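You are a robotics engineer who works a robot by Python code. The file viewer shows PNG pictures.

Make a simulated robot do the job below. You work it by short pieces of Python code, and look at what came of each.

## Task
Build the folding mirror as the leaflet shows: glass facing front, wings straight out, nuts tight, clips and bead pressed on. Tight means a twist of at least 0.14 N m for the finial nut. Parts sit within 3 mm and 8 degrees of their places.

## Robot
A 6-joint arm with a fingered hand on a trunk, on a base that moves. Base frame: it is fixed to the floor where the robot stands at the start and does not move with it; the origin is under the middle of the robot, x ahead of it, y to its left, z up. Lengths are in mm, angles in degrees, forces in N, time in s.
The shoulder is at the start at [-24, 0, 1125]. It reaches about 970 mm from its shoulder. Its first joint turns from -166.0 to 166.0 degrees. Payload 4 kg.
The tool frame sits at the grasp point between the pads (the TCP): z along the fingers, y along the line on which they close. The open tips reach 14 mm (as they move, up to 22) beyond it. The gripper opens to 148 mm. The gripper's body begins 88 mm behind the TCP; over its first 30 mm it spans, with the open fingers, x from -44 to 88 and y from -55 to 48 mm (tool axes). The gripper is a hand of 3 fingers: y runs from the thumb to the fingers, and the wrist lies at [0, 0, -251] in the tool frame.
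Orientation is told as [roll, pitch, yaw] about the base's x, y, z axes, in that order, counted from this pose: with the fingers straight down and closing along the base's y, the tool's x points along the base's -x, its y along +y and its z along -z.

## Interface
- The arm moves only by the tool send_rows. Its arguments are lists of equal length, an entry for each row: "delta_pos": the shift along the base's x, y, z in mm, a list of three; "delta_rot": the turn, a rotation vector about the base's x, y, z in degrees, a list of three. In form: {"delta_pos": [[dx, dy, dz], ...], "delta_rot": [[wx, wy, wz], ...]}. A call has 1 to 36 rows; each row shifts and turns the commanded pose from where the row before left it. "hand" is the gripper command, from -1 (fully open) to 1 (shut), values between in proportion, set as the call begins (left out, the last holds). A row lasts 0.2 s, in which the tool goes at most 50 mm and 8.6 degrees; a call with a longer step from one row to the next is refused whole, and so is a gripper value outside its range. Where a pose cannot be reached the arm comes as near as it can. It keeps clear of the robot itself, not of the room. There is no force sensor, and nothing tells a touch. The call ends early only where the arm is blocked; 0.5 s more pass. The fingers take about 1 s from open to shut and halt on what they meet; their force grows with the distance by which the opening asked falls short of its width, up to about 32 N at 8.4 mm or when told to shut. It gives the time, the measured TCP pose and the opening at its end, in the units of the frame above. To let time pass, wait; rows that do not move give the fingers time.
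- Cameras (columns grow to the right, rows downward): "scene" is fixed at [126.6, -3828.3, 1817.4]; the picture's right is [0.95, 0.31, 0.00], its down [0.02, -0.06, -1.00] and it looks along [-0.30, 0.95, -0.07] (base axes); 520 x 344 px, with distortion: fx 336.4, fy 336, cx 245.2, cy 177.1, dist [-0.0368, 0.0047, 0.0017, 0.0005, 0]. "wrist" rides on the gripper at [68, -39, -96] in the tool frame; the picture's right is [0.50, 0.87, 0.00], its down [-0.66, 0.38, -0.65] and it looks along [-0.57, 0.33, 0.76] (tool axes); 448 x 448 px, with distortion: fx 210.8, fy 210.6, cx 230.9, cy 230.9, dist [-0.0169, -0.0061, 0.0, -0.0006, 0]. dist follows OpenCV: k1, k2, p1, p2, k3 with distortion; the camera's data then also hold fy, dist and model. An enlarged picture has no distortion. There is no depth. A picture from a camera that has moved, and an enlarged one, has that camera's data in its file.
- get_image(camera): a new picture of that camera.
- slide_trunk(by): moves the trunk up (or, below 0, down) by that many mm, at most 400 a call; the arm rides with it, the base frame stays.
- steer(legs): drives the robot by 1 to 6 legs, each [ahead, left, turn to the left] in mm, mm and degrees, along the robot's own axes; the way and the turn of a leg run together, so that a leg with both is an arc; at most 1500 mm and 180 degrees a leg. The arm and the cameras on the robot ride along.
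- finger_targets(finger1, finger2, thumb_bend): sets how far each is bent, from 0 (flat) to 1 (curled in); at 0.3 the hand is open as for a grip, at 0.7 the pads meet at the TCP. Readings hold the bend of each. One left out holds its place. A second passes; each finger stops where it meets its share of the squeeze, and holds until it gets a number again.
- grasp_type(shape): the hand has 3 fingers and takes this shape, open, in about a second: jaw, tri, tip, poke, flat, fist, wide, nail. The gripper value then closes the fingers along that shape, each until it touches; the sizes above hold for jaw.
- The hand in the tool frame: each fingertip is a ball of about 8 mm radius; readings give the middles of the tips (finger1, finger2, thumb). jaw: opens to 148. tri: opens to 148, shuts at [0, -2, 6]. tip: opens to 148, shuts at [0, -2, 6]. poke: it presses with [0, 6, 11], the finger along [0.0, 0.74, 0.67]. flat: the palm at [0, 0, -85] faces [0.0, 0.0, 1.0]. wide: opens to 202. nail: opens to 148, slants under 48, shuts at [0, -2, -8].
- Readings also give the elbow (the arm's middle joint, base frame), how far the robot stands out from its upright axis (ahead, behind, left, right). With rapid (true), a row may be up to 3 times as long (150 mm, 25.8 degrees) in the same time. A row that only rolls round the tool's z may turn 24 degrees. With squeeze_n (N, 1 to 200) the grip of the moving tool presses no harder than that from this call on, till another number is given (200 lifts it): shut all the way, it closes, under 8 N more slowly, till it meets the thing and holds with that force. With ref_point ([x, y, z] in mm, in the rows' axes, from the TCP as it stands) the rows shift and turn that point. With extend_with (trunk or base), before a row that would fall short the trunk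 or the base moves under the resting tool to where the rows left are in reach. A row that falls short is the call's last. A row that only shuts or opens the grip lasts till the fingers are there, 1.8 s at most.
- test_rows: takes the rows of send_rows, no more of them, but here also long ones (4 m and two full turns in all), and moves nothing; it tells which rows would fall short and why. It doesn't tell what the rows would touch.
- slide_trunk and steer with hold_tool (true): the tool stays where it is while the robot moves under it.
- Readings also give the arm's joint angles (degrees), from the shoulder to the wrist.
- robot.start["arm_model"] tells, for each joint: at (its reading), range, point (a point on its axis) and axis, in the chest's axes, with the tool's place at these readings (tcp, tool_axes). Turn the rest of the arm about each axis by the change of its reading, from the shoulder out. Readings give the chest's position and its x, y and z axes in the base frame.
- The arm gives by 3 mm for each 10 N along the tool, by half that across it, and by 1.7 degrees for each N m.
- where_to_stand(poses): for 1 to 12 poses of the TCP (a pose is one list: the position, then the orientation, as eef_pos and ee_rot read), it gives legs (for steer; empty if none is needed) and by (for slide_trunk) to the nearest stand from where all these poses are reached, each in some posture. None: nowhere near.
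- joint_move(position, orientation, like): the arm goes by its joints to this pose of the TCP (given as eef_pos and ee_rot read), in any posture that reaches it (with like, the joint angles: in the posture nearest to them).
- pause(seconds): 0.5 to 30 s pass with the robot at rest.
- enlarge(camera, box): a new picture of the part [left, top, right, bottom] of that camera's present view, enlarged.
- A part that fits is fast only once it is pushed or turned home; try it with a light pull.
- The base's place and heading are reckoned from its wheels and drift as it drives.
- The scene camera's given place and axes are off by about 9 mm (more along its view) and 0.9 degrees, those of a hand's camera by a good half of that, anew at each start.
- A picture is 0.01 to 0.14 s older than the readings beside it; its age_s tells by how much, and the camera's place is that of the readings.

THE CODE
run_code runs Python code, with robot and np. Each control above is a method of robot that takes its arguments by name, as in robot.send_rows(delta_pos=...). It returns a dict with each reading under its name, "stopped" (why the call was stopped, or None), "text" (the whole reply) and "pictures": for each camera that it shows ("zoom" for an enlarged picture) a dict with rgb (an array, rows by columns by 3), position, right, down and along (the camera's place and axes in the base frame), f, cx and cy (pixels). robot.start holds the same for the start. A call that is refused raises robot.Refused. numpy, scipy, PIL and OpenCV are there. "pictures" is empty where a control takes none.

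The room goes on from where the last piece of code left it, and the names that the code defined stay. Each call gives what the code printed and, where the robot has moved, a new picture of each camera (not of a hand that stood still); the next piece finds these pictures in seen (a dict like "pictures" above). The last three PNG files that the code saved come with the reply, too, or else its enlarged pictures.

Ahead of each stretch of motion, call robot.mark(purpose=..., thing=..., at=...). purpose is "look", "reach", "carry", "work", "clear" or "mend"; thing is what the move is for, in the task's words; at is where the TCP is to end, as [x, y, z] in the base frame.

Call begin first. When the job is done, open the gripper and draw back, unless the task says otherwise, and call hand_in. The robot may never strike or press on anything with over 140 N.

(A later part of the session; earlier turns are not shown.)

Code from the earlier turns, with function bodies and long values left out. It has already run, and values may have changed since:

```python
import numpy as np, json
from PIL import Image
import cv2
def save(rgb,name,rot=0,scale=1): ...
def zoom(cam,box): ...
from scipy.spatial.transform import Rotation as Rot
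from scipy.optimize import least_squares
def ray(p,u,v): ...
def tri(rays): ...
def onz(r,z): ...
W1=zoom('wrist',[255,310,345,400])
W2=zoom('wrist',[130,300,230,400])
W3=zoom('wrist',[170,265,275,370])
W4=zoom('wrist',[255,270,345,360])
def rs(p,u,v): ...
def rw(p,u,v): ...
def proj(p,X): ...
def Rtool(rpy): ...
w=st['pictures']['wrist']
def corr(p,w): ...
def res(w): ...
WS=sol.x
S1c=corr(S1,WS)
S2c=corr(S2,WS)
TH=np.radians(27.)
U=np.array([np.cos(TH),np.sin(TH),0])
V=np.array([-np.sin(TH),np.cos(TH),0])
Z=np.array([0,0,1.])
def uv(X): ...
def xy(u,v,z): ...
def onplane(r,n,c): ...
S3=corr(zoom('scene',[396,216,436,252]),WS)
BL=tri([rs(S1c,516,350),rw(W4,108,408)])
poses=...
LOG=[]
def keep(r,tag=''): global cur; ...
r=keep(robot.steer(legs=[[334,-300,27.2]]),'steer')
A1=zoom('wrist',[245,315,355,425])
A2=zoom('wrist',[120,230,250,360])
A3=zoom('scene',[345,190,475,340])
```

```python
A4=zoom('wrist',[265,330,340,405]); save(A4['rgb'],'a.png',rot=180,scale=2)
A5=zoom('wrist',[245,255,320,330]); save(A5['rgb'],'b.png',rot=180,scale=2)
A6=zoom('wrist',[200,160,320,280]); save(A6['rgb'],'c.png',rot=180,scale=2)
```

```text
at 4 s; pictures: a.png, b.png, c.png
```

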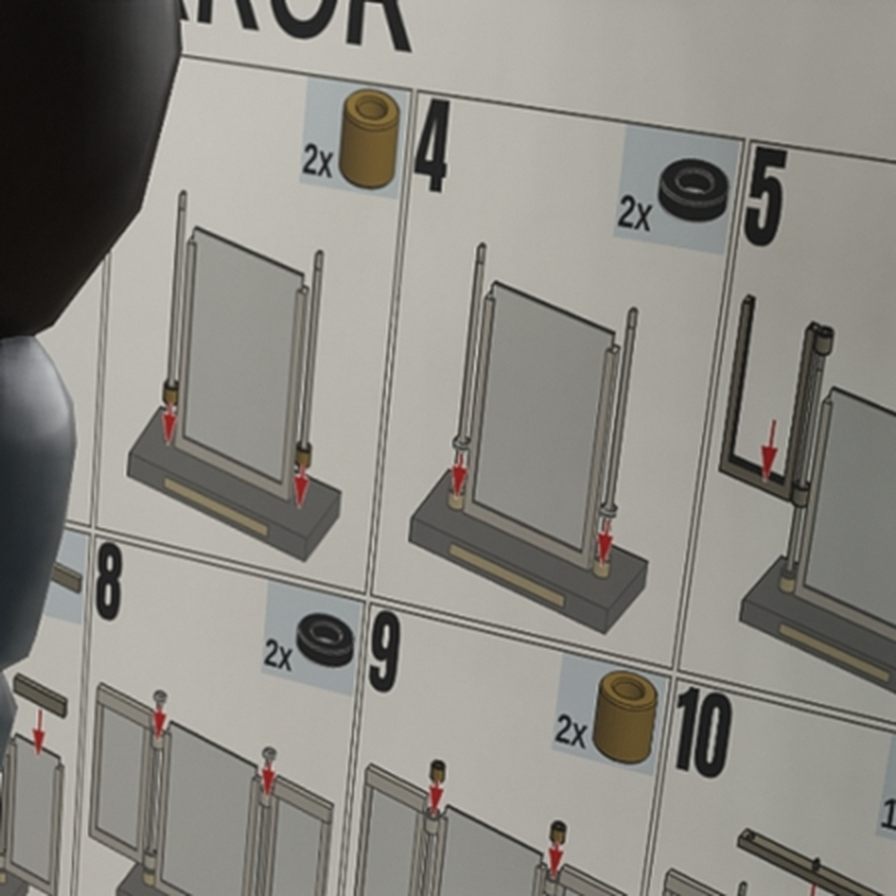

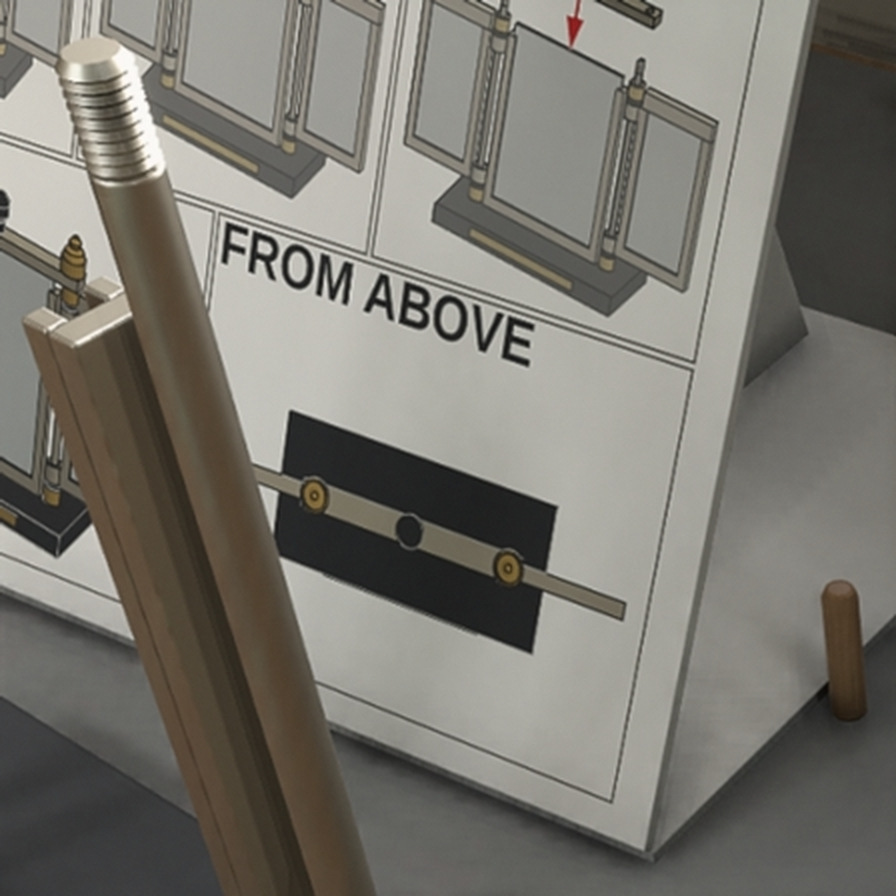

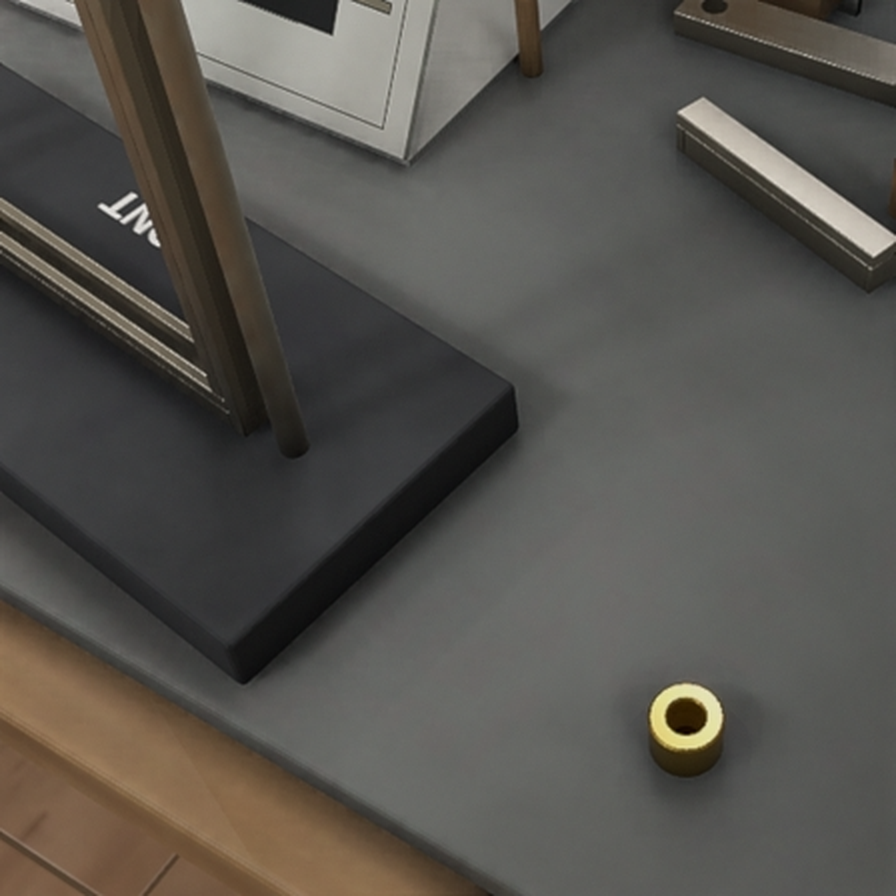

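```python
w1=seen['wrist']
for n,u,v,z in[('mat NR',193,125,818),('table NR',148,75,810),('counter corner',108,62,874),('table edge',446,287,810)]:
    print(n,uv(onz(ray(w1,u,v),z)))
for n,p,u,v,z in[('spacer1 top',A6,686,717,833),('postR bot',A6,292,450,836),('base NR',A6,232,652,836),('base FR',A6,513,385,836),('leaf BR',A6,408,160,820),('dowel1',A6,531,72,818),
  ('spacer2 top',A2,607,773,833),('washer1',A2,399,571,821),('fin1',A2,743,635,820),('fin2',A2,793,507,820),('barL',A2,177,559,828),('barR',A2,629,706,828),('clip a',A2,154,651,830),('clip b',A2,334,782,830),('dowel2',A2,349,748,818),
  ('gB TL',A2,543,210,968),('gB TR',A2,811,268,968),('gA TR',A2,356,160,968),('gC TR',A2,782,40,993),('gB BR',A2,664,684,818),('gA BR',A2,309,566,818),('gC BL',A2,328,437,818),('mat FR',A2,880,486,818)]:
    print(n,uv(onz(rw(p,u,v),z)))
print('postR',uv(tri([rw(A5,93,52),rw(W2,472,98)])[0]),tri([rw(A5,93,52),rw(W2,472,98)])[1])
```

```text
mat NR [ 547.39 -616.97  818.  ]
table NR [ 522.39 -694.73  810.  ]
counter corner [ 517.97 -719.86  874.  ]
table edge [573.48 193.45 810.  ]
spacer1 top [ 597.86 -528.12  833.  ]
postR bot [ 611.27 -403.    836.  ]
base NR [ 557.45 -428.96  836.  ]
base FR [ 658.41 -440.03  836.  ]
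leaf BR [ 730.36 -349.75  820.  ]
dowel1 [ 789.45 -357.7   818.  ]
spacer2 top [ 806.75 -577.29  833.  ]
washer1 [ 886.76 -472.49  821.  ]
fin1 [ 916.38 -596.21  820.  ]
fin2 [1007.49 -592.41  820.  ]
barL [ 841.96 -399.97  828.  ]
barR [ 847.66 -572.97  828.  ]
clip a [ 788.86 -420.21  830.  ]
clip b [ 761.66 -502.42  830.  ]
dowel2 [ 790.76 -495.9   818.  ]
gB TL [ 875.74 -500.42  968.  ]
gB TR [ 878.91 -577.05  968.  ]
gA TR [ 879.6  -438.51  968.  ]
gC TR [ 968.76 -538.59  993.  ]
gB BR [ 877.58 -578.99  818.  ]
gA BR [ 875.98 -439.88  818.  ]
gC BL [ 962.23 -407.47  818.  ]
mat FR [1044.1  -619.67  818.  ]
postR [ 611.73 -401.73 1043.82] [2.24, 2.24]
at 4 s; pictures: none, as the robot has not moved
```

```python
robot.mark(purpose='reach',thing='centre glass',at=[float(x) for x in xy(660,-571,1061)])
r=keep(robot.steer(legs=[[145,0,0]]),'steer')
print(r['text'])
```

```text
steer t 5.2 pos [844.8, -209.3, 1060.6] uv [ 657.7  -570.02 1060.6 ] rot [0.0, -0.1, 27.2] w 148.0 j [38.3, -1.1, 0.0, 123.3, 6.0, 52.0, -131.7] stop None
t: 5.2
eef_pos: [844.8, -209.3, 1060.6]
ee_rot: [0.0, -0.1, 27.2]
gripper_width: 148.0
shape: jaw
bend: [0.3, 0.3, 0.3]
fingertips: [[71.3, 40.9, 6.1], [-71.2, 41.4, 6.4], [-0.3, -82.1, 6.0]]
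joint angles: [38.3, -1.1, 0.0, 123.3, 6.0, 52.0, -131.7]
elbow: [557.8, -139.1, 1494.9]
trunk travel left (down, up): [-275.0, 42.0]
robot x, y, heading: [502.9, -145.5, 27.1]
stands out: [356.0, 277.0, 331.0, 304.0]
chest position: [455.6, -169.0, 1130.5]
chest axes: [[0.8819, 0.4524, -0.1329], [-0.4564, 0.8898, 0.0], [0.1183, 0.0607, 0.9911]]
at 5 s; pictures: scene, wrist
```

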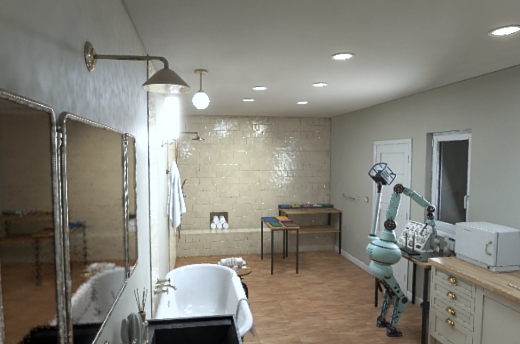

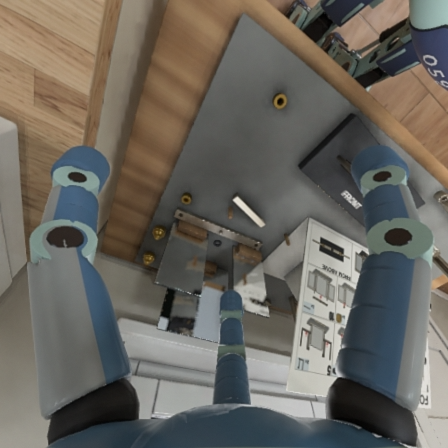

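```python
w2=seen['wrist']
B1=zoom('wrist',[190,200,330,340]); save(B1['rgb'],'a.png',rot=180,scale=2)
B2=zoom('wrist',[110,180,260,400]); save(B2['rgb'],'b.png',rot=180,scale=2)
B3=zoom('scene',[375,190,475,290]); save(B3['rgb'],'c.png',scale=2)
AM=robot.start['arm_model']
def fk(q,chest=None):
    # returns tcp, R, and joint points in base frame
    if chest is None: chest=(np.array(cur['chest position']),np.array(cur['chest axes']).T)
    T=np.eye(4); pts=[]
    for i in range(7):
        p=np.array(AM['point'][i]);a=np.array(AM['axis'][i])
        pts.append((T@np.r_[p,1])[:3])
        if np.linalg.norm(a)<.5: continue
        Rm=Rot.from_rotvec(a/np.linalg.norm(a)*np.radians(q[i]-AM['at'][i])).as_matrix()
        Ti=np.eye(4);Ti[:3,:3]=Rm;Ti[:3,3]=p-Rm@p
        T=T@Ti
    tcp=(T@np.r_[AM['tcp'],1])[:3]; Rm=T[:3,:3]@np.array(AM['tool_axes']).T
    c,Rc=chest
    return c+Rc@tcp,Rc@Rm,[c+Rc@p for p in pts]
def ik(P,Rm,q0=None,chest=None):
    q0=np.array(cur['joint angles'] if q0 is None else q0,float)
    idx=[0,1,3,4,5,6]
    def f(x):
        q=q0.copy();q[idx]=x;p,Rr,_=fk(q,chest)
        return np.r_[p-P,Rot.from_matrix(Rr@Rm.T).as_rotvec()*300]
    s=least_squares(f,q0[idx]);q=q0.copy();q[idx]=s.x
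    return q,np.linalg.norm(s.fun)
print(fk(cur['joint angles'])[:2])
for n,p,yaw in[('gC',xy(970,-470,978),-63),('gC up',xy(970,-470,1200),-63),('mid',xy(800,-400,1230),20),('over base',xy(623,-315,1230),109.5),('in base',xy(623,-315,1000),109.5)]:
    q,e=ik(p,Rtool([0,0,yaw]),q0=(None if n=='gC' else q)); print(n,q,e,[uv(x) for x in np.array(fk(q)[2])[[3,5]]])
```

```text
(array([ 843.16, -209.27, 1061.11]), array([[-0.89, -0.46, -0.  ],
       [-0.46,  0.89,  0.  ],
       [ 0.  ,  0.  , -1.  ]]))
gC [ 10.95  39.04   0.    71.3    1.64  62.18 -11.45] 4.954985745820944e-13 [array([ 652.79, -406.96, 1356.39]), array([ 969.97, -470.04, 1228.7 ])]
gC up [ 11.51  35.17   0.    41.22   1.53  96.13 -11.08] 4.603949884309682e-13 [array([ 636.51, -405.84, 1376.03]), array([ 969.97, -470.04, 1450.7 ])]
mid [  6.43   1.32   0.    88.99   0.86  82.11 -89.33] 1.2630345864775588e-11 [array([ 454.5 , -362.34, 1490.49]), array([ 800.01, -400.04, 1480.7 ])]
over base [ -10.95  -25.59    0.    116.59   -1.46   81.52 -161.26] 1.4727349169398588e-12 [array([ 282.06, -381.81, 1494.09]), array([ 623.02, -315.01, 1480.7 ])]
in base [  -9.61   -9.22    0.    144.22   -2.09   37.49 -161.15] 1.8334286005991296e-10 [array([ 386.98, -361.05, 1501.79]), array([ 623.02, -315.01, 1250.7 ])]
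at 5 s; pictures: a.png, b.png, c.png
```

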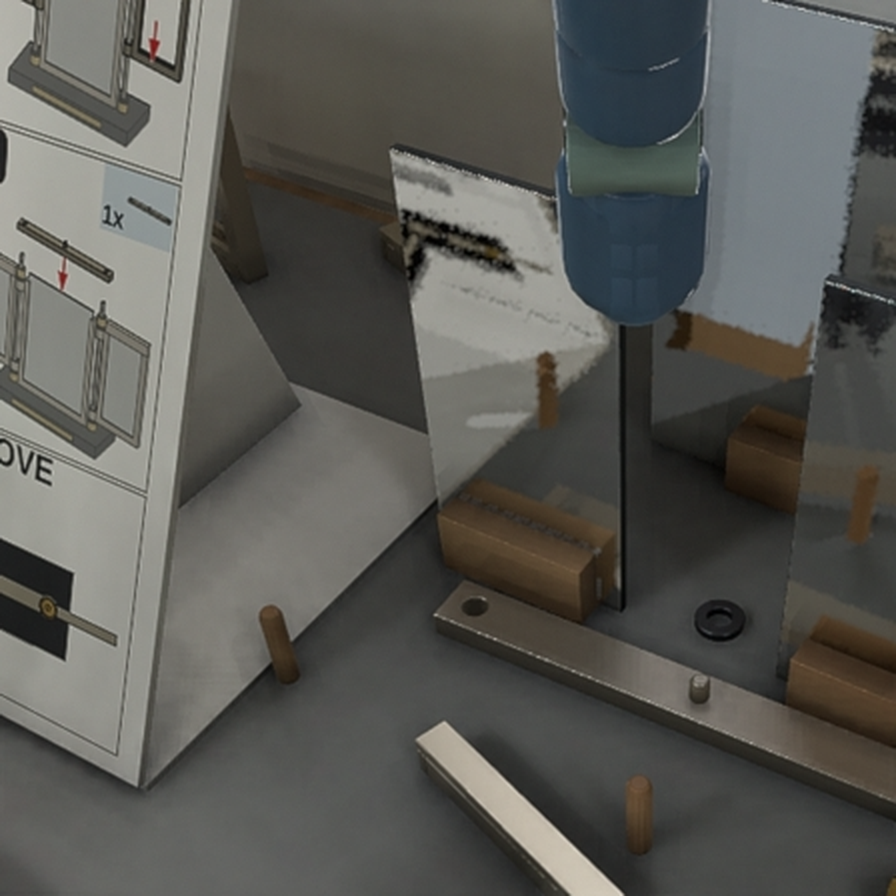

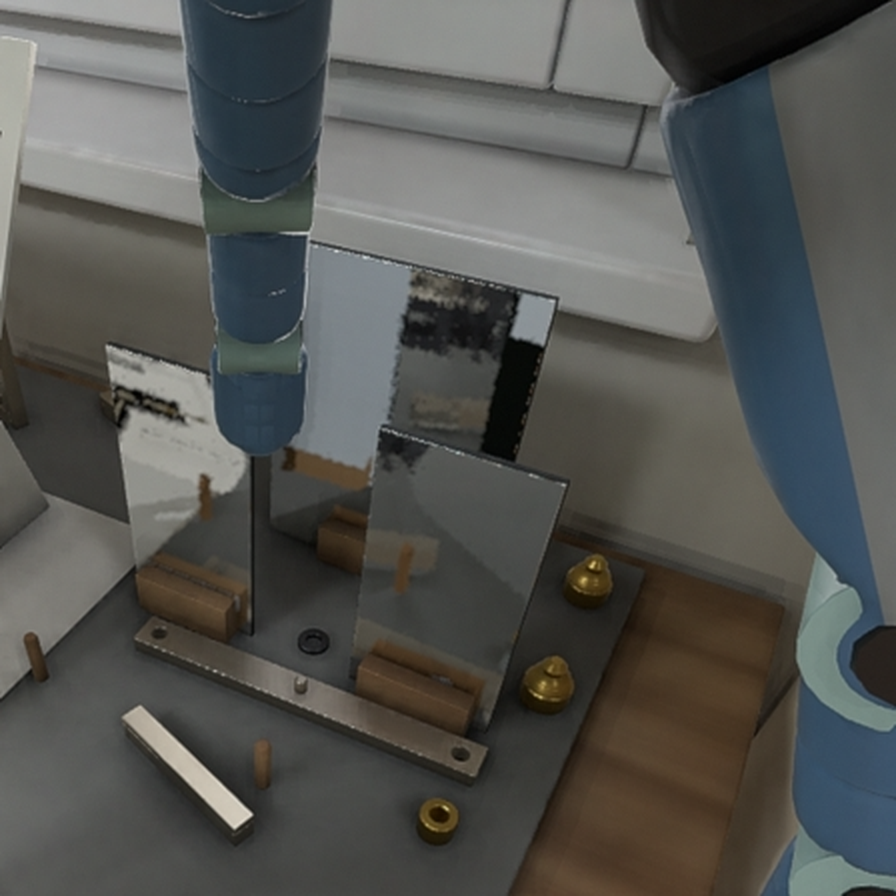

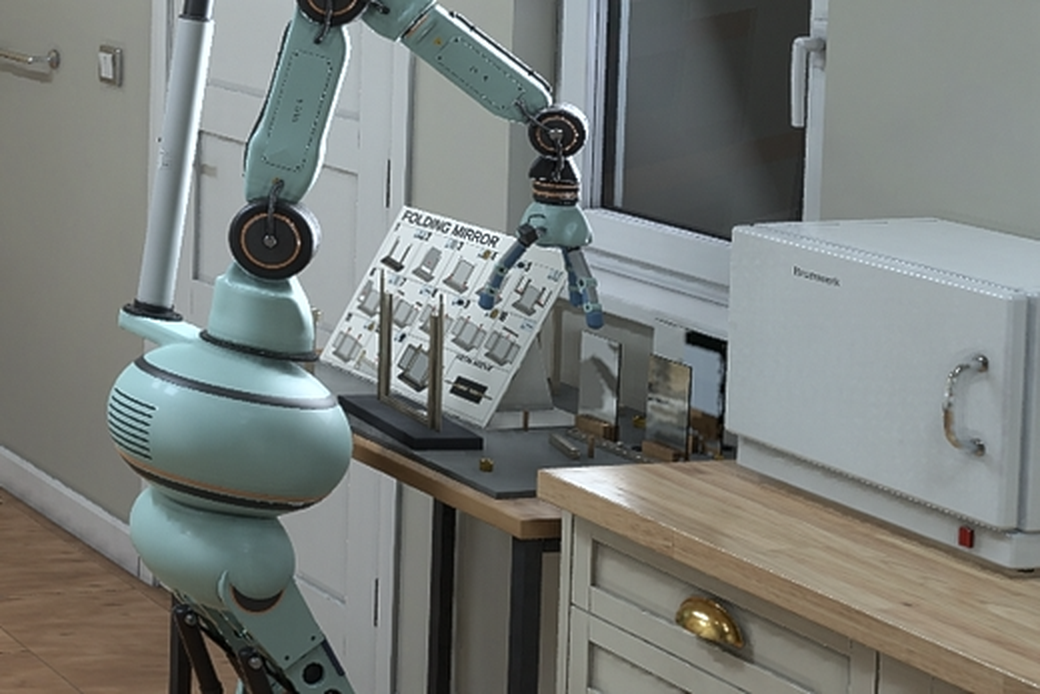

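```python
def RP(r): return Rtool(r['ee_rot']),np.array(r['eef_pos'],float)
for r_,w_ in((robot.start,w),(LOG[0][1],w1),(LOG[1][1],w2)):
    Rt,P=RP(r_); print(Rt.T@(w_['position']-P), np.round(Rt.T@w_['right'],4)*100,np.round(Rt.T@w_['down'],4)*100,np.round(Rt.T@w_['along'],4)*100)
for n,a in [('sill',[rw(W2,795,90),rw(B2,705,338)]),('gC TR',[rw(W2,702,18),rw(A2,782,40),rw(B2,557,297)]),('gB TR',[rw(W2,838,164),rw(A2,811,268),rw(B2,568,481)]),('gB TL',[rw(W2,622,164),rw(A2,543,210),rw(B2,381,427)]),('washer',[rw(W2,463,572),rw(A2,399,571),rw(B1,719,618)]),('barL',[rw(W2,298,596),rw(A2,177,559),rw(B1,474,606)])]:
    X,e=tri(a);print(n,uv(X),e)
print('gC TL',uv(onz(rw(W2,338,17),993)),uv(onz(rw(B2,312,243),993)),uv(onz(rw(B2,557,297),993)))
print('wing2',uv(onz(rw(B1,257,280),818)),'clip2',uv(onz(rw(B1,385,230),830)))
```

```text
[ 68.37 -37.93 -96.05] [50.09 86.55  0.36] [-65.31  38.06 -65.47] [-56.79  32.56  75.59]
[ 69.28 -39.75 -96.12] [50.17 86.51 -0.01] [-65.58  38.01 -65.24] [-56.43  32.74  75.8 ]
[ 68.73 -38.46 -97.02] [49.93 86.64 -0.12] [-65.64  37.74 -65.32] [-56.55  32.69  75.73]
sill [1025.85 -597.58  965.99] [0.89, 0.89]
gC TR [ 961.54 -538.24  997.54] [2.42, 2.61, 0.57]
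gB TR [ 872.47 -576.28  972.96] [2.11, 2.38, 0.41]
gB TL [ 873.38 -500.11  971.39] [2.4, 2.42, 0.14]
washer [ 883.25 -472.34  825.61] [1.54, 2.15, 0.71]
barL [ 840.82 -399.48  831.49] [1.88, 2.55, 0.73]
gC TL [ 993.27 -402.54  993.  ] [ 969.35 -416.95  993.  ] [ 971.9  -535.69  993.  ]
wing2 [ 975.73 -183.04  818.  ] clip2 [1024.49 -221.68  830.  ]
at 5 s; pictures: none, as the robot has not moved
```

```python
cmdP=np.array(cur['eef_pos'],float); cmdR=Rtool([0,0,27.15]); cmdYaw=27.15
def Ry(yaw,tilt=(0,0,0)): return Rot.from_rotvec(np.radians(tilt)).as_matrix()@Rtool([0,0,yaw])
cmdTilt=np.zeros(3)
def plan(wps,vmax=42.,wmax=8.0,blend=40.,nmin=2,ramp=2.0):
    # wps: list of (P, yaw[, tilt]); returns dense list of states [x,y,z,yaw,tx,ty,tz] per row
    S=[np.r_[cmdP,cmdYaw,cmdTilt]]
    for wp in wps:
        S.append(np.r_[wp[0],S[-1][3] if wp[1] is None else wp[1],wp[2] if len(wp)>2 else S[-1][4:]])
    S=np.array(S)
    pts=[S[0]]
    for i in range(1,len(S)-1):
        a,b,c=S[i-1],S[i],S[i+1]
        la=max(np.linalg.norm((b-a)[:3]),1e-6);lc=max(np.linalg.norm((c-b)[:3]),1e-6)
        p0=b+(a-b)*min(.5,blend/la);p2=b+(c-b)*min(.5,blend/lc)
        for t in np.linspace(0,1,12): pts.append((1-t)**2*p0+2*t*(1-t)*b+t*t*p2)
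    pts.append(S[-1]);pts=np.array(pts)
    d=np.diff(pts,axis=0)
    cost=np.maximum(np.linalg.norm(d[:,:3],axis=1)/vmax,(np.abs(d[:,3])+np.linalg.norm(d[:,4:],axis=1))/wmax)+1e-9
    s=np.r_[0,np.cumsum(cost)];Lc=s[-1]
    n=nmin
    while True:
        t=(np.arange(n)+.5)
        v=np.minimum(1,np.minimum(t,n-t)/ramp)
        if v.sum()>=Lc: break
        n+=1
    ss=np.r_[0,np.cumsum(v)/v.sum()*Lc]
    return np.array([[np.interp(x,s,pts[:,k]) for k in range(7)] for x in ss])
def rows_of(T):
    dp=np.diff(T[:,:3],axis=0); Rs=[Ry(x[3],x[4:]) for x in T]
    dr=np.array([np.degrees(Rot.from_matrix(Rs[i+1]@Rs[i].T).as_rotvec()) for i in range(len(T)-1)])
    return dp,dr
def test(wps,**k):
    dp,dr=rows_of(plan(wps,**k)); 
    if len(dp)>36:
        T=plan(wps,**k);T=T[np.linspace(0,len(T)-1,36).round().astype(int)];dp,dr=rows_of(T)
    r=robot.test_rows(delta_pos=dp.tolist(),delta_rot=dr.tolist()); print(len(dp),'rows:',r['text'])
def run(T,hand=None,sq=None,tag='',**kw):
    global cmdP,cmdYaw,cmdTilt,cmdR
    dp,dr=rows_of(T); i=0
    while i<len(dp):
        j=min(i+36,len(dp)); a=dict(delta_pos=dp[i:j].tolist(),delta_rot=dr[i:j].tolist(),**kw)
        if i==0 and hand is not None: a['hand']=float(hand)
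        if i==0 and sq is not None: a['squeeze_n']=float(sq)
        r=robot.send_rows(**a)
        cmdP=T[j,:3].copy();cmdYaw=T[j,3];cmdTilt=T[j,4:].copy();cmdR=Ry(cmdYaw,cmdTilt)
        keep(r,tag); print('   err(meas-cmd) uv',uv(np.array(r['eef_pos'])-cmdP),'rot',np.degrees(Rot.from_matrix(Rtool(r['ee_rot'])@cmdR.T).as_rotvec()),'chest',r['chest position'])
        if r['stopped']: print('STOPPED',r['text']); return r
        i=j
    return r
def go(wps,hand=None,sq=None,tag='',**k):
    return run(plan(wps,**k),hand,sq,tag)
def grip(hand,sq=None,n=1,tag='grip'):
    T=np.array([np.r_[cmdP,cmdYaw,cmdTilt]]*(n+1)); return run(T,hand,sq,tag)
def H(wd): return 1-wd/74.
def mark(p,t,at): robot.mark(purpose=p,thing=t,at=[round(float(x),1) for x in at])
tgt=xy(968,-469,1050)
test([(tgt,-63)])
mark('reach','centre glass',tgt)
r=go([(tgt,-63)],hand=H(40),tag='over gC')
print(r['text'])
```

```text
14 rows: every row is in reach
fingertips at the last pose, as now bent (base frame): [[1078.0, 103.0, 1044.0], [1143.0, -23.0, 1044.0], [1001.0, -16.0, 1044.0]]
over gC t 8.5 pos [1074.1, 22.1, 1048.4] uv [ 967.06 -467.94 1048.4 ] rot [0.0, -0.1, -63.0] w 39.0 j [10.9, 34.4, 0.0, 67.6, 1.4, 70.4, -11.1] stop None
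   err(meas-cmd) uv [-0.94  1.06 -1.6 ] rot [-0.09 -0.05  0.  ] chest [455.1, -169.1, 1130.4]
t: 8.5
eef_pos: [1074.1, 22.1, 1048.4]
ee_rot: [0.0, -0.1, -63.0]
gripper_width: 39.0
shape: jaw
bend: [0.6, 0.6, 0.6]
fingertips: [[24.2, 13.6, 6.1], [-24.4, 13.8, 5.0], [0.1, -27.8, 6.6]]
joint angles: [10.9, 34.4, 0.0, 67.6, 1.4, 70.4, -11.1]
elbow: [749.5, -73.2, 1377.1]
joints allow a turn about the tool's z of: [180.0, -160.0]
trunk travel left (down, up): [-275.0, 42.0]
robot x, y, heading: [503.3, -145.3, 27.1]
stands out: [631.0, 278.0, 331.0, 260.0]
chest position: [455.1, -169.1, 1130.4]
chest axes: [[0.882, 0.4524, -0.1321], [-0.4564, 0.8898, 0.0], [0.1175, 0.0603, 0.9912]]
at 8 s; pictures: scene, wrist
```

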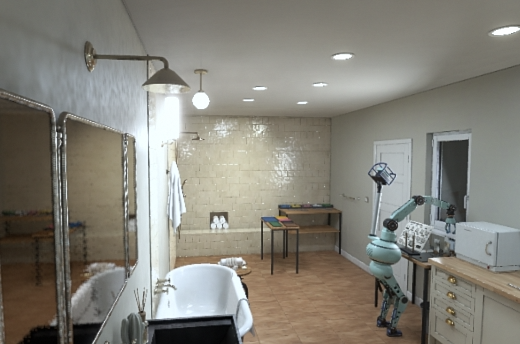

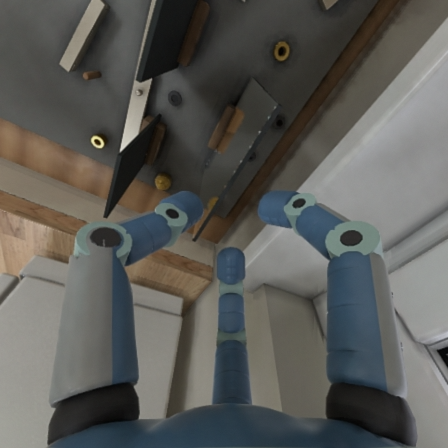

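```python
CN_R=np.array([[0.5,0.8660,0],[-0.6547,0.378,-0.6547],[-0.567,0.3273,0.756]]).T   # columns right, down, along in tool
_u,_s,_v=np.linalg.svd(CN_R);CN_R=_u@_v
CN_P=np.array([68.4,-39.3,-96.3])
VIEWS={}
def camR(p): 
    M=np.array([p['right'],p['down'],p['along']]).T;a,b,c=np.linalg.svd(M);return a@c
def view(name,pic=None):
    pic=pic or robot.get_image(camera='wrist')['pictures']['wrist']
    Rt,P=RP(cur); R2=camR(pic)@CN_R.T; P2=pic['position']-R2@CN_P
    VIEWS[name]=dict(pic=pic,Rm=Rt,Pm=P,R2=R2,P2=P2,cmdP=cmdP.copy(),cmdR=cmdR.copy(),q=cur['joint angles'],tips=np.array(cur.get('fingertips',np.zeros((3,3)))),zs={})
    return VIEWS[name]
def zm(name,key,cx,cy,half=37,file=None,scale=2,rot=0):
    z=zoom('wrist',[int(cx-half),int(cy-half),int(cx+half),int(cy+half)]);VIEWS[name]['zs'][key]=z
    if file: save(z['rgb'],file,scale=scale,rot=rot)
    return z
def nrm(name,key,u,v,scale=2):
    # normalised coords from a pixel of the saved (scaled) zoom; key None: the plain picture
    if key is None:
        p=VIEWS[name]['pic'];K=np.array([[p['f'],0,p['cx']],[0,p['fy'],p['cy']],[0,0,1]])
        return cv2.undistortPoints(np.array([[[u,v]]],float),K,p['dist'])[0,0]
    z=VIEWS[name]['zs'][key];u=(u+.5)/scale-.5;v=(v+.5)/scale-.5
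    return np.array([(u-z['cx'])/z['f'],(v-z['cy'])/z['f']])
v=view('gC_over',seen['wrist'])
print(v['P2']-v['Pm'])
zm('gC_over','a',240,160,90,'a.png');zm('gC_over','b',130,110,100,'b.png');zm('gC_over','c',290,70,65,'c.png')
z=v['zs']['a'];print({k:x for k,x in z.items() if k!='rgb'}, v['pic']['position'])
```

```text
[ 1.1  -1.46  0.89]
{'position': array([1009.1,   63.9, 1145.5]), 'right': array([0.55, 0.84, 0.  ]), 'down': array([ 0.63, -0.41,  0.66]), 'along': array([ 0.55, -0.36, -0.76]), 'f': 514.7, 'cx': 200.7, 'cy': 400.9, 'age_s': 0.034} [1009.1   63.9 1145.5]
at 8 s; pictures: a.png, b.png, c.png
```

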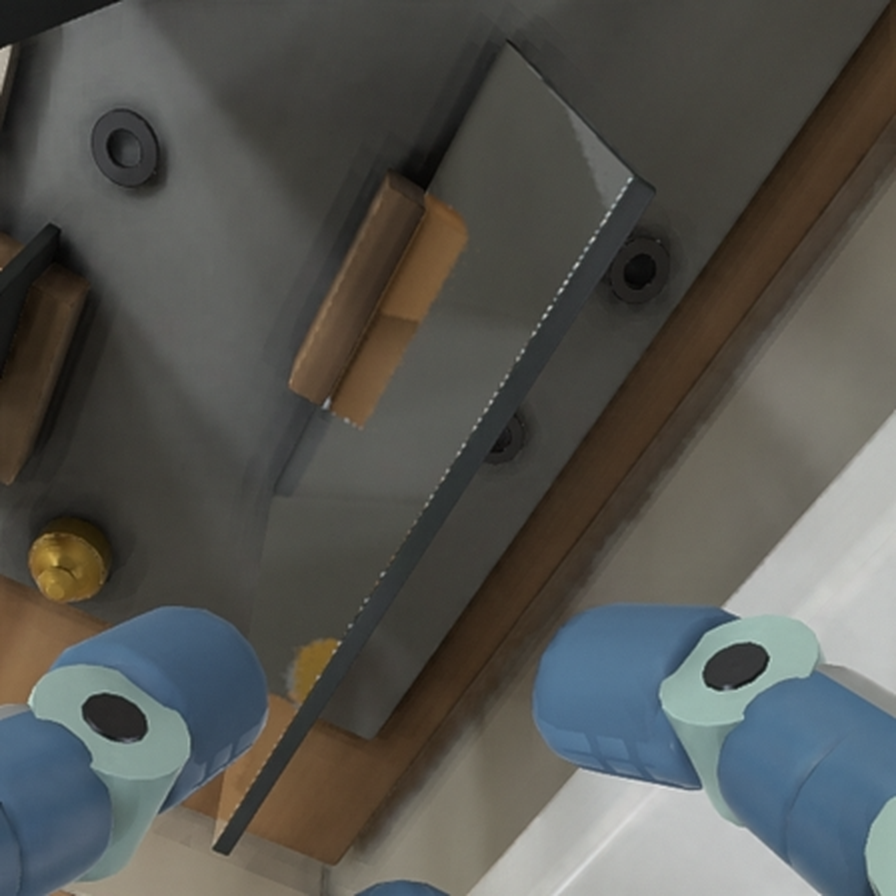

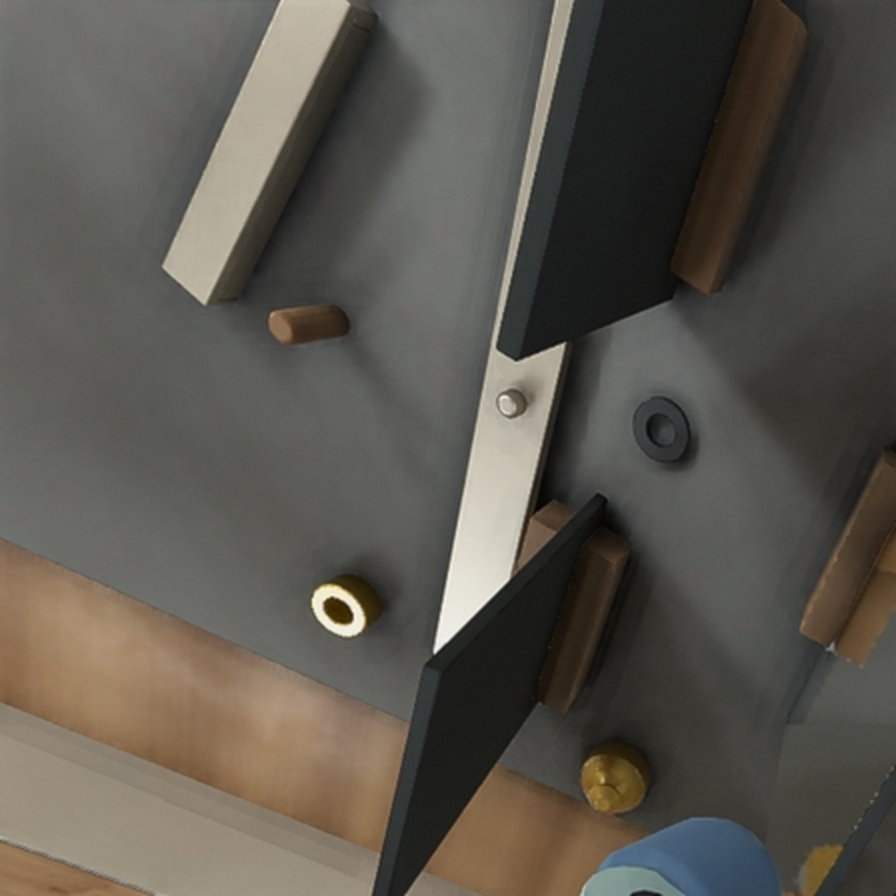

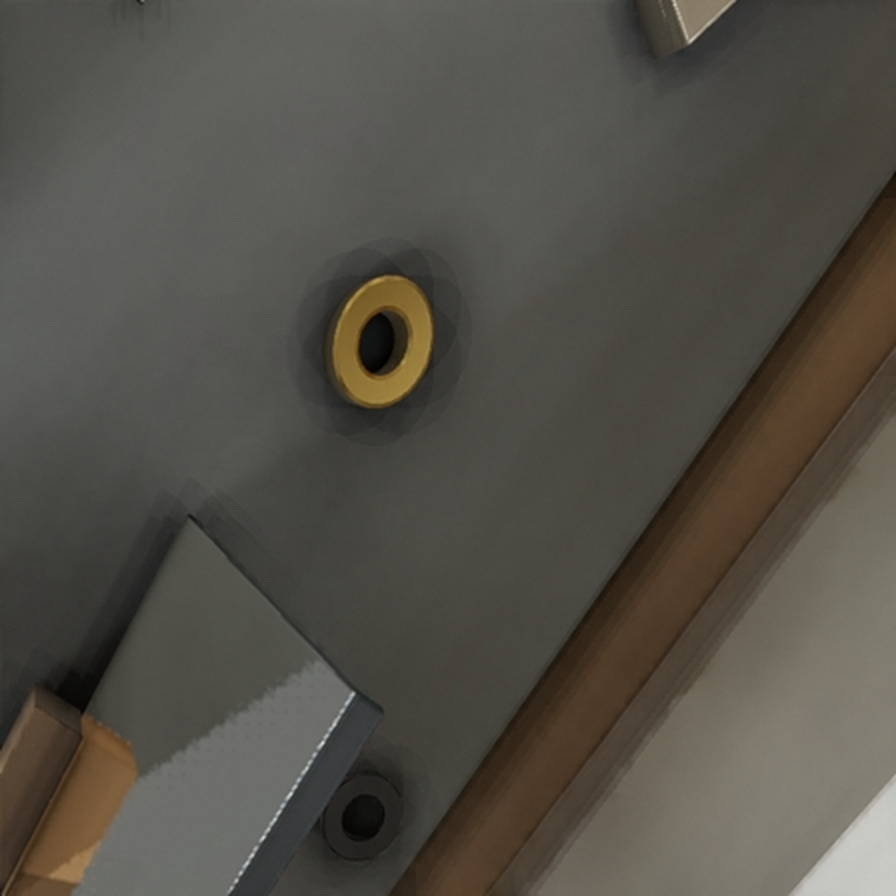

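```python
def oldview(name,r_,pic,zs,sp):
    Rt,P=RP(r_); R2=camR(pic)@CN_R.T; P2=pic['position']-R2@CN_P
    VIEWS[name]=dict(pic=pic,Rm=Rt,Pm=P,R2=R2,P2=P2,zs=zs,sp=sp)
oldview('w0',robot.start,w,dict(W1=W1,W2=W2,W3=W3,W4=W4),(8,.5))
oldview('w1',LOG[0][1],w1,dict(A2=A2,A5=A5,A6=A6),(3,.3))
oldview('w2',LOG[1][1],w2,dict(B1=B1,B2=B2),(.4,.1))
OBS=[]
def ob(vn,key,lm,u,v,rot=False,sig=1.5):
    if rot: u,v=895-u,895-v
    f=VIEWS[vn]['zs'][key]['f']*2 if key else 211
    OBS[:]=[o for o in OBS if not(o[0]==vn and o[1]==lm)]
    OBS.append((vn,lm,nrm(vn,key,u,v),sig/f))
for a in [('w0','W2','gC_TR',702,18),('w1','A2','gC_TR',782,40),('w2','B2','gC_TR',557,297),('w0','W2','gC_TL',338,17),('w0','W2','gB_TL',622,164),('w1','A2','gB_TL',543,210),('w2','B2','gB_TL',381,427),
 ('w0','W2','gB_TR',838,164),('w1','A2','gB_TR',811,268),('w2','B2','gB_TR',568,481),('w0','W2','wa1',463,571),('w1','A2','wa1',399,571),('w2','B1','wa1',719,618),('w0','W2','barL',298,596),('w1','A2','barL',177,559),('w2','B1','barL',474,606),
 ('w0','W2','sp2',758,635),('w1','A2','sp2',607,773),('w2','B2','sp2',438,813),('w0','W2','barpin',513,580),('w1','A2','barpin',393,612),('w2','B1','barpin',699,681),('w1','A2','clip1_b',331,791),('w2','B2','clip1_b',237,828),('w1','A2','clip1_c',347,773),('w2','B2','clip1_c',254,815),
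 ('w0','W2','gA_TL',240,159),('w2','B1','gA_TL',391,150),('w1','A2','gA_TR',354,162),('w1','A2','matFR',880,486),('w2','B2','matFR',646,567),('w0','W2','postR',472,97),('w1','A5','postR',93,52),('w0','W2','barR',724,598),('w1','A2','barR',629,706),('w2','B2','barR',459,753),('w2','B1','gC_BL',653,441),('w1','A2','gC_BL',328,437)]:
    ob(*a,rot=True,sig=2)
for a in [('a','gC_TL',633,175),('a','gC_TR',213,850),('a','wa1',124,147),('b','sp2',338,610),('b','barpin',507,404),('b','clip1_b',163,267),('b','clip1_c',206,304),('b','gA_TR',497,347),('b','gB_TL',424,667),('a','matFR',374,741),('a','gC_BL',507,42)]:
    ob('gC_over',*a,sig=2)
CAL=np.zeros(6); LM={}
def vpose0(vn):
    v=VIEWS[vn]; Rm=Rot.from_matrix([v['Rm'],v['R2']]).mean().as_matrix()
    # both readings: average the camera place and the TCP
    return Rm,(v['Pm']+v['P2'])/2
def campose(vn,cal=None,d=None):
    cal=CAL if cal is None else cal; Rm,P=vpose0(vn)
    d=VIEWS[vn].get('d',np.zeros(6)) if d is None else d
    Rm=Rot.from_rotvec(np.radians(d[3:])).as_matrix()@Rm;P=P+d[:3]
    return Rm@Rot.from_rotvec(np.radians(cal[3:])).as_matrix()@CN_R,P+Rm@(CN_P+cal[:3])
def vray(vn,n):
    Rc,Pc=campose(vn);d=Rc@np.r_[n,1];return Pc,d/np.linalg.norm(d)
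def pr(vn,key,u,v): return vray(vn,nrm(vn,key,u,v))
EXTRA=[]
def BA(verbose=True,skip=()):
    global CAL
    from collections import Counter
    ob_=[o for o in OBS if o[0] not in skip]
    c=Counter(o[1] for o in ob_); lms=[k for k in c if c[k]>=2]; ob_=[o for o in ob_ if c[o[1]]>=2]
    vs=sorted({o[0] for o in ob_})
    X0=[tri([vray(o[0],o[2]) for o in ob_ if o[1]==k])[0] for k in lms]
    x0=np.r_[CAL,np.zeros(6*len(vs)),np.concatenate(X0)]
    vi=np.array([vs.index(o[0]) for o in ob_]);li=np.array([lms.index(o[1]) for o in ob_]);N=np.array([o[2] for o in ob_]);SG=np.array([o[3] for o in ob_])
    p0=[vpose0(n) for n in vs];R0s=np.array([p[0] for p in p0]);P0s=np.array([p[1] for p in p0])
    SP=np.array([[VIEWS[n].get('sp',(.4,.08))[0]]*3+[VIEWS[n].get('sp',(.4,.08))[1]]*3 for n in vs])
    def f(x):
        cal=x[:6];D=x[6:6+6*len(vs)].reshape(-1,6);X=x[6+6*len(vs):].reshape(-1,3)
        Rm=Rot.from_rotvec(np.radians(D[:,3:])).as_matrix()@R0s;Rc=Rm@(Rot.from_rotvec(np.radians(cal[3:])).as_matrix()@CN_R);Pc=P0s+D[:,:3]+Rm@(CN_P+cal[:3])
        Y=np.einsum('nji,nj->ni',Rc[vi],X[li]-Pc[vi]);e=(Y[:,:2]/Y[:,2:]-N)/SG[:,None]
        ex=[g(cal,dict(zip(lms,X))) for g in EXTRA]
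        return np.r_[e.ravel(),(D/SP).ravel(),cal[:3]/4,cal[3:]/.5,np.concatenate(ex) if ex else []]
    s=least_squares(f,x0,loss='soft_l1',f_scale=2.);x=s.x;CAL=x[:6].copy()
    for i,n in enumerate(vs): VIEWS[n]['d']=x[6+6*i:12+6*i].copy()
    for i,k in enumerate(lms): LM[k]=x[6+6*len(vs)+3*i:9+6*len(vs)+3*i].copy()
    cov=np.linalg.inv(s.jac.T@s.jac);sd=np.sqrt(np.diag(cov))
    print('CAL',CAL,'sd',sd[:6],'cost',s.cost,'n',len(ob_))
    e=f(x)[:2*len(ob_)].reshape(-1,2)
    for o,ee in zip(ob_,e):
        if np.linalg.norm(ee)>2.5: print('  outlier',o[0],o[1],ee)
    if verbose:
        for n in vs: print(' ',n,VIEWS[n]['d'])
        for i,k in enumerate(lms): print(' ',k,uv(LM[k]),sd[6+6*len(vs)+3*i:9+6*len(vs)+3*i])
BA()
for n,k,u,v,z in[('gC TL back','a',655,189,LM['gC_TL'][2]),('gC TR back','a',228,855,LM['gC_TR'][2]),('wa2','c',363,816,823),('wa3','a',499,436,823),('sp3','c',383,341,835),('clip2','c',688,45,832)]:
    print(n,uv(onz(pr('gC_over',k,u,v),z)))
```

```text
CAL [ 2.32 -4.25 -0.01 -0.23  0.48  0.26] sd [2.85 2.23 4.   0.18 0.22 0.4 ] cost 13.707443518648514 n 49
  outlier w1 gC_BL [3.3  0.62]
  gC_over [-0.02  0.02  0.11 -0.01 -0.01 -0.01]
  w0 [ 1.8   2.36  0.36 -0.06  0.02  0.07]
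  w1 [-0.16 -0.29  0.69  0.3   0.1   0.31]
  w2 [ 0.02 -0.02 -0.13 -0.04  0.03 -0.03]
  gC_TR [ 962.83 -542.34  991.79] [1.39 1.8  4.41]
  gC_TL [ 963.09 -404.45  991.69] [2.1  2.84 4.46]
  gB_TL [ 873.98 -503.62  966.44] [1.39 1.75 4.44]
  gB_TR [ 874.65 -580.46  966.62] [1.7  1.39 4.55]
  wa1 [ 883.77 -474.45  819.15] [1.61 2.01 5.18]
  barL [ 839.84 -401.02  826.69] [2.35 2.63 5.13]
  sp2 [ 805.84 -579.03  828.83] [1.21 1.18 5.13]
  barpin [ 843.26 -487.7   832.75] [1.59 1.83 5.08]
  clip1_b [ 752.16 -504.11  830.63] [1.9  1.78 5.09]
  clip1_c [ 762.74 -506.72  830.34] [1.81 1.73 5.1 ]
  gA_TL [ 873.77 -365.65  967.11] [2.53 2.98 4.47]
  gA_TR [ 874.7  -441.95  967.65] [1.81 2.26 4.46]
  matFR [1040.82 -621.17  814.39] [2.04 1.78 5.51]
  postR [ 610.2  -404.26 1042.19] [3.4  3.09 4.31]
  barR [ 844.05 -574.62  826.3 ] [1.7  1.36 5.24]
  gC_BL [ 961.6  -404.66  814.77] [2.14 2.85 5.36]
gC TL back [ 966.56 -404.32  991.69]
gC TR back [ 965.9  -541.72  991.79]
wa2 [1022.78 -429.48  823.  ]
wa3 [1013.97 -489.56  823.  ]
sp3 [ 974.8 -366.6  835. ]
clip2 [ 994.92 -314.27  832.  ]
at 8 s; pictures: none, as the robot has not moved
```

```python
from PIL import ImageDraw
def t2c(Xt,cal=None):
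    cal=CAL if cal is None else cal
    Rc=Rot.from_rotvec(np.radians(cal[3:])).as_matrix()@CN_R
    Y=(np.atleast_2d(Xt)-(CN_P+cal[:3]))@Rc; return Y[:,:2]/Y[:,2:]
def w2c(vn,X):
    Rc,Pc=campose(vn);Y=(np.atleast_2d(X)-Pc)@Rc;return Y[:,:2]/Y[:,2:]
def n2px(z,N,scale=2): return (np.atleast_2d(N)*z['f']+[z['cx'],z['cy']]+.5)*scale-.5
def sphere_outline(C,rad,cal=None):
    cal=CAL if cal is None else cal
    o=CN_P+cal[:3];d=C-o;D=np.linalg.norm(d);d/=D;a=np.cross(d,[0,0,1]);a/=np.linalg.norm(a);b=np.cross(d,a)
    t=np.linspace(0,2*np.pi,60);return C-d*rad*rad/D+rad*np.sqrt(1-rad*rad/D/D)*(np.outer(np.cos(t),a)+np.outer(np.sin(t),b))
def draw(z,curves,file,scale=2,gain=1.):
    im=Image.fromarray(np.clip(z['rgb']*gain,0,255).astype(np.uint8));im=im.resize((im.width*scale,im.height*scale),Image.LANCZOS);dr=ImageDraw.Draw(im)
    for N,col in curves:
        px=n2px(z,N,scale)
        if len(px)==1: x,y=px[0];dr.line([x-6,y,x+6,y],fill=col);dr.line([x,y-6,x,y+6],fill=col)
        else: dr.line([tuple(p) for p in px],fill=col,width=1)
    im.save(file)
z=zm('gC_over','t',232,235,75)
draw(z,[(t2c(sphere_outline(t,8,c),c),col) for t in VIEWS['gC_over']['tips'] for c,col in((np.zeros(6),'red'),(CAL,'yellow'))],'a.png')
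und=cv2.undistort(w2['rgb'],np.array([[w2['f'],0,w2['cx']],[0,w2['fy'],w2['cy']],[0,0,1]]),w2['dist'])
zz=dict(rgb=und,f=w2['f'],cx=w2['cx'],cy=w2['cy'])
draw(zz,[(t2c(sphere_outline(np.array(t),8,c),c),col) for t in LOG[1][1]['fingertips'] for c,col in((np.zeros(6),'red'),(CAL,'yellow'))],'b.png')
```

```text
at 8 s; pictures: a.png, b.png
```

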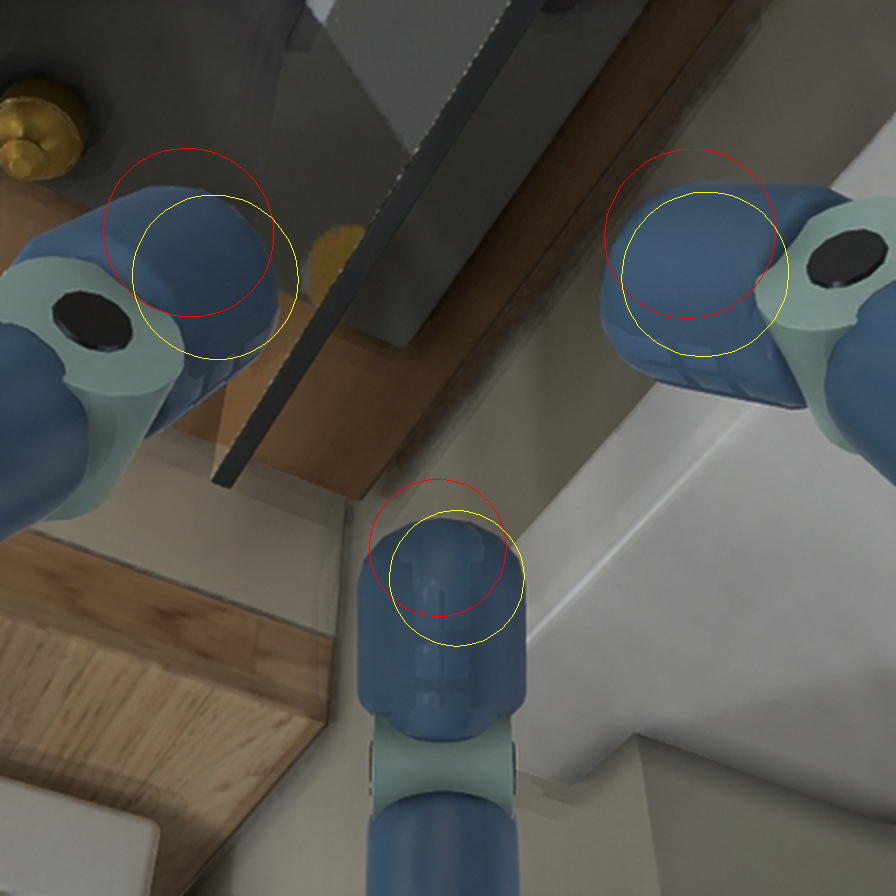

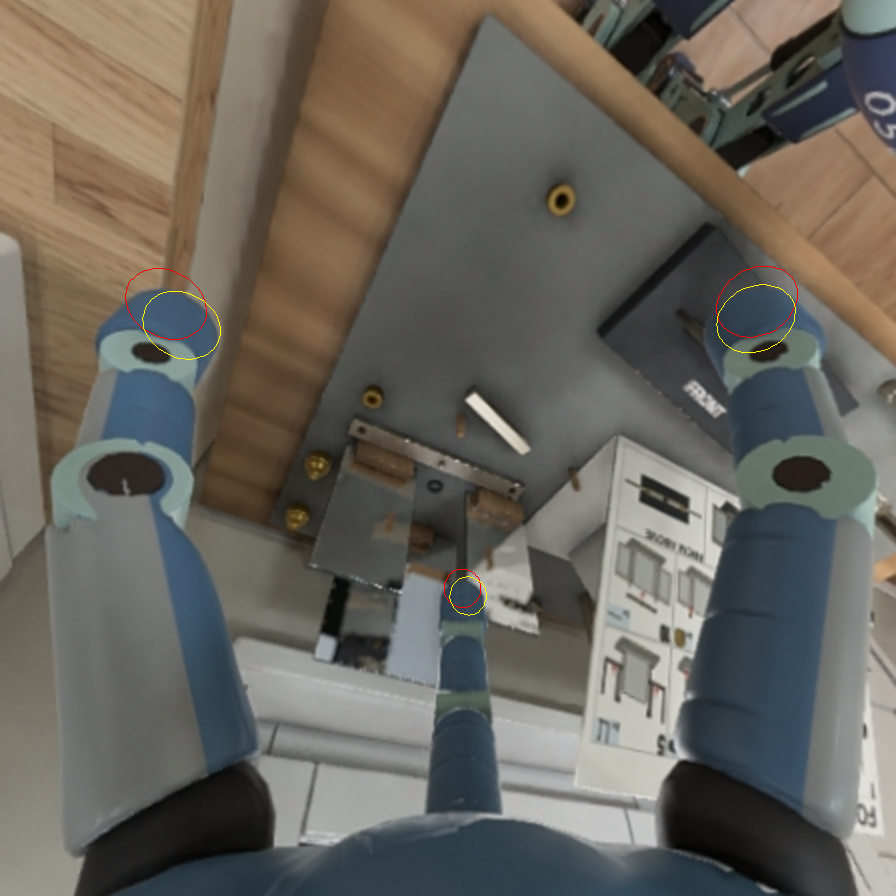

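```python
zt=VIEWS['gC_over']['zs']['t']
def ex_fingers(cal,lm):
    e=[]
    T=lambda r,a,z:np.array([r*np.cos(np.radians(a)),r*np.sin(np.radians(a)),z])
    o=n2px(zt,t2c(sphere_outline(T(27.9,270,6),8.5,cal),cal));e+=[(o[:,0].max()-278)/7,(o[:,1].min()-186)/7]
    o=n2px(zt,t2c(sphere_outline(T(27.9,30,6),8.5,cal),cal));e+=[(o[:,0].min()-601)/7,(o[:,1].min()-185)/7]
    o=n2px(zt,t2c(sphere_outline(T(27.9,150,6),8.,cal),cal));e+=[(o[:,1].min()-519)/7]
    e+=[(n2px(zt,t2c(T(33,150,0),cal))[0,0]-442)/2,(n2px(zt,t2c(T(52,150,-30),cal))[0,0]-443)/2]
    o=n2px(zz,t2c(sphere_outline(T(82,270,6),9,cal),cal));e+=[(o[:,0].max()-220)/5,(o[:,1].min()-290)/5]
    o=n2px(zz,t2c(sphere_outline(T(82,30,6),9,cal),cal));e+=[(o[:,0].min()-705)/5,(o[:,1].min()-287)/5]
    e+=[(n2px(zz,t2c(T(82,150,6),cal))[0,0]-463)/1.5,(n2px(zz,t2c(T(50,150,-65),cal))[0,0]-464)/1.5]
    return np.array(e)
EXTRA[:]=[ex_fingers]
BA();print(ex_fingers(CAL,None))
for n,k,u,v,z in[('gC TL back','a',655,189,LM['gC_TL'][2]),('gC TR back','a',228,855,LM['gC_TR'][2])]:
    print(n,uv(onz(pr('gC_over',k,u,v),z)))
```

```text
CAL [ 4.06 -2.06 -0.12 -0.07  0.36  0.41] sd [0.61 0.63 1.18 0.14 0.18 0.18] cost 18.498700317441877 n 49
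  outlier w1 gC_BL [3.34 0.64]
  gC_over [-0.12  0.07  0.1  -0.01 -0.01 -0.02]
  w0 [-0.21  2.61 -0.38 -0.01  0.06  0.13]
  w1 [-0.18 -0.31  0.62  0.32  0.18  0.32]
  w2 [ 0.12 -0.07 -0.11 -0.04  0.02 -0.05]
  gC_TR [ 964.26 -541.52  991.44] [0.78 0.63 1.5 ]
  gC_TL [ 964.95 -403.1   990.95] [0.9  0.67 1.63]
  gB_TL [ 874.98 -502.54  965.84] [0.66 0.62 1.38]
  gB_TR [ 875.11 -579.66  966.29] [1.58 0.94 1.65]
  wa1 [ 884.59 -473.58  818.03] [0.84 0.9  1.81]
  barL [ 840.61 -399.76  825.42] [1.28 1.41 1.85]
  sp2 [ 805.96 -578.4   828.03] [0.77 0.8  1.82]
  barpin [ 843.85 -486.77  831.69] [0.81 0.87 1.69]
  clip1_b [ 752.16 -503.07  829.7 ] [0.86 1.   1.72]
  clip1_c [ 762.8  -505.71  829.39] [0.83 0.96 1.72]
  gA_TL [ 874.44 -363.95  966.36] [1.35 1.49 1.53]
  gA_TR [ 875.91 -440.6   966.9 ] [0.75 0.68 1.44]
  matFR [1041.87 -621.29  813.73] [1.48 1.05 2.53]
  postR [ 609.79 -402.08 1041.64] [1.34 2.27 1.65]
  barR [ 844.4  -574.06  825.44] [1.51 1.01 2.1 ]
  gC_BL [ 962.93 -403.7   813.62] [1.06 1.2  2.2 ]
[ 0.22  1.47 -0.6   1.   -1.93 -0.11  0.58 -0.42 -0.4  -0.37 -0.84  0.08 -0.05]
gC TL back [ 968.44 -402.97  990.95]
gC TR back [ 967.36 -540.94  991.44]
at 8 s; pictures: none, as the robot has not moved
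```

```python
def tpose(vn):
    Rm,P=vpose0(vn);d=VIEWS[vn].get('d',np.zeros(6));return Rot.from_rotvec(np.radians(d[3:])).as_matrix()@Rm,P+d[:3]
def off(vn): return tpose(vn)[1]-VIEWS[vn]['cmdP']
print(uv(off('gC_over')))
tgt=xy(969.5,-472.2,980)-off('gC_over')
mark('reach','centre glass',tgt)
r=go([(tgt,-63.3)],vmax=25,tag='at gC')
r=grip(1,sq=20)
print(r['text'])
v=view('gC_grip',r['pictures']['wrist']);zm('gC_grip','a',232,190,110,'a.png')
```

```text
[-0.86  0.28 -1.06]
at gC t 9.9 pos [1078.2, 20.4, 979.8] uv [ 969.94 -471.32  979.8 ] rot [0.0, -0.1, -63.5] w 39.0 j [11.0, 38.6, 0.0, 71.6, 1.5, 62.3, -11.0] stop None
   err(meas-cmd) uv [-0.41  1.16 -1.26] rot [-0.09 -0.04 -0.2 ] chest [455.3, -169.1, 1130.4]
grip t 11.6 pos [1078.4, 20.3, 979.7] uv [ 970.08 -471.5   979.7 ] rot [0.0, -0.1, -63.5] w 2.3 j [11.0, 38.6, 0.0, 71.6, 1.5, 62.2, -11.0] stop None
   err(meas-cmd) uv [-0.28  0.98 -1.36] rot [-0.09 -0.04 -0.2 ] chest [455.4, -169.2, 1130.4]
t: 11.6
eef_pos: [1078.4, 20.3, 979.7]
ee_rot: [0.0, -0.1, -63.5]
gripper_width: 2.3
shape: jaw
bend: [0.69, 0.7, 0.69]
fingertips: [[7.9, 5.0, 6.0], [-6.0, 5.2, 6.0], [0.2, -11.5, 5.6]]
joint angles: [11.0, 38.6, 0.0, 71.6, 1.5, 62.2, -11.0]
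elbow: [767.3, -68.5, 1360.5]
joints allow a turn about the tool's z of: [180.0, -160.0]
trunk travel left (down, up): [-275.0, 42.0]
robot x, y, heading: [503.3, -145.3, 27.1]
stands out: [634.0, 278.0, 331.0, 260.0]
chest position: [455.4, -169.2, 1130.4]
chest axes: [[0.882, 0.4524, -0.1323], [-0.4564, 0.8898, 0.0001], [0.1178, 0.0603, 0.9912]]
Traceback (most recent call last):
  File "code21", line 11, in <module>
    v=view('gC_grip',r['pictures']['wrist']);zm('gC_grip','a',232,190,110,'a.png')
                     ~~~~~~~~~~~~~^^^^^^^^^
KeyError: 'wrist'
at 12 s; pictures: scene, wrist
```

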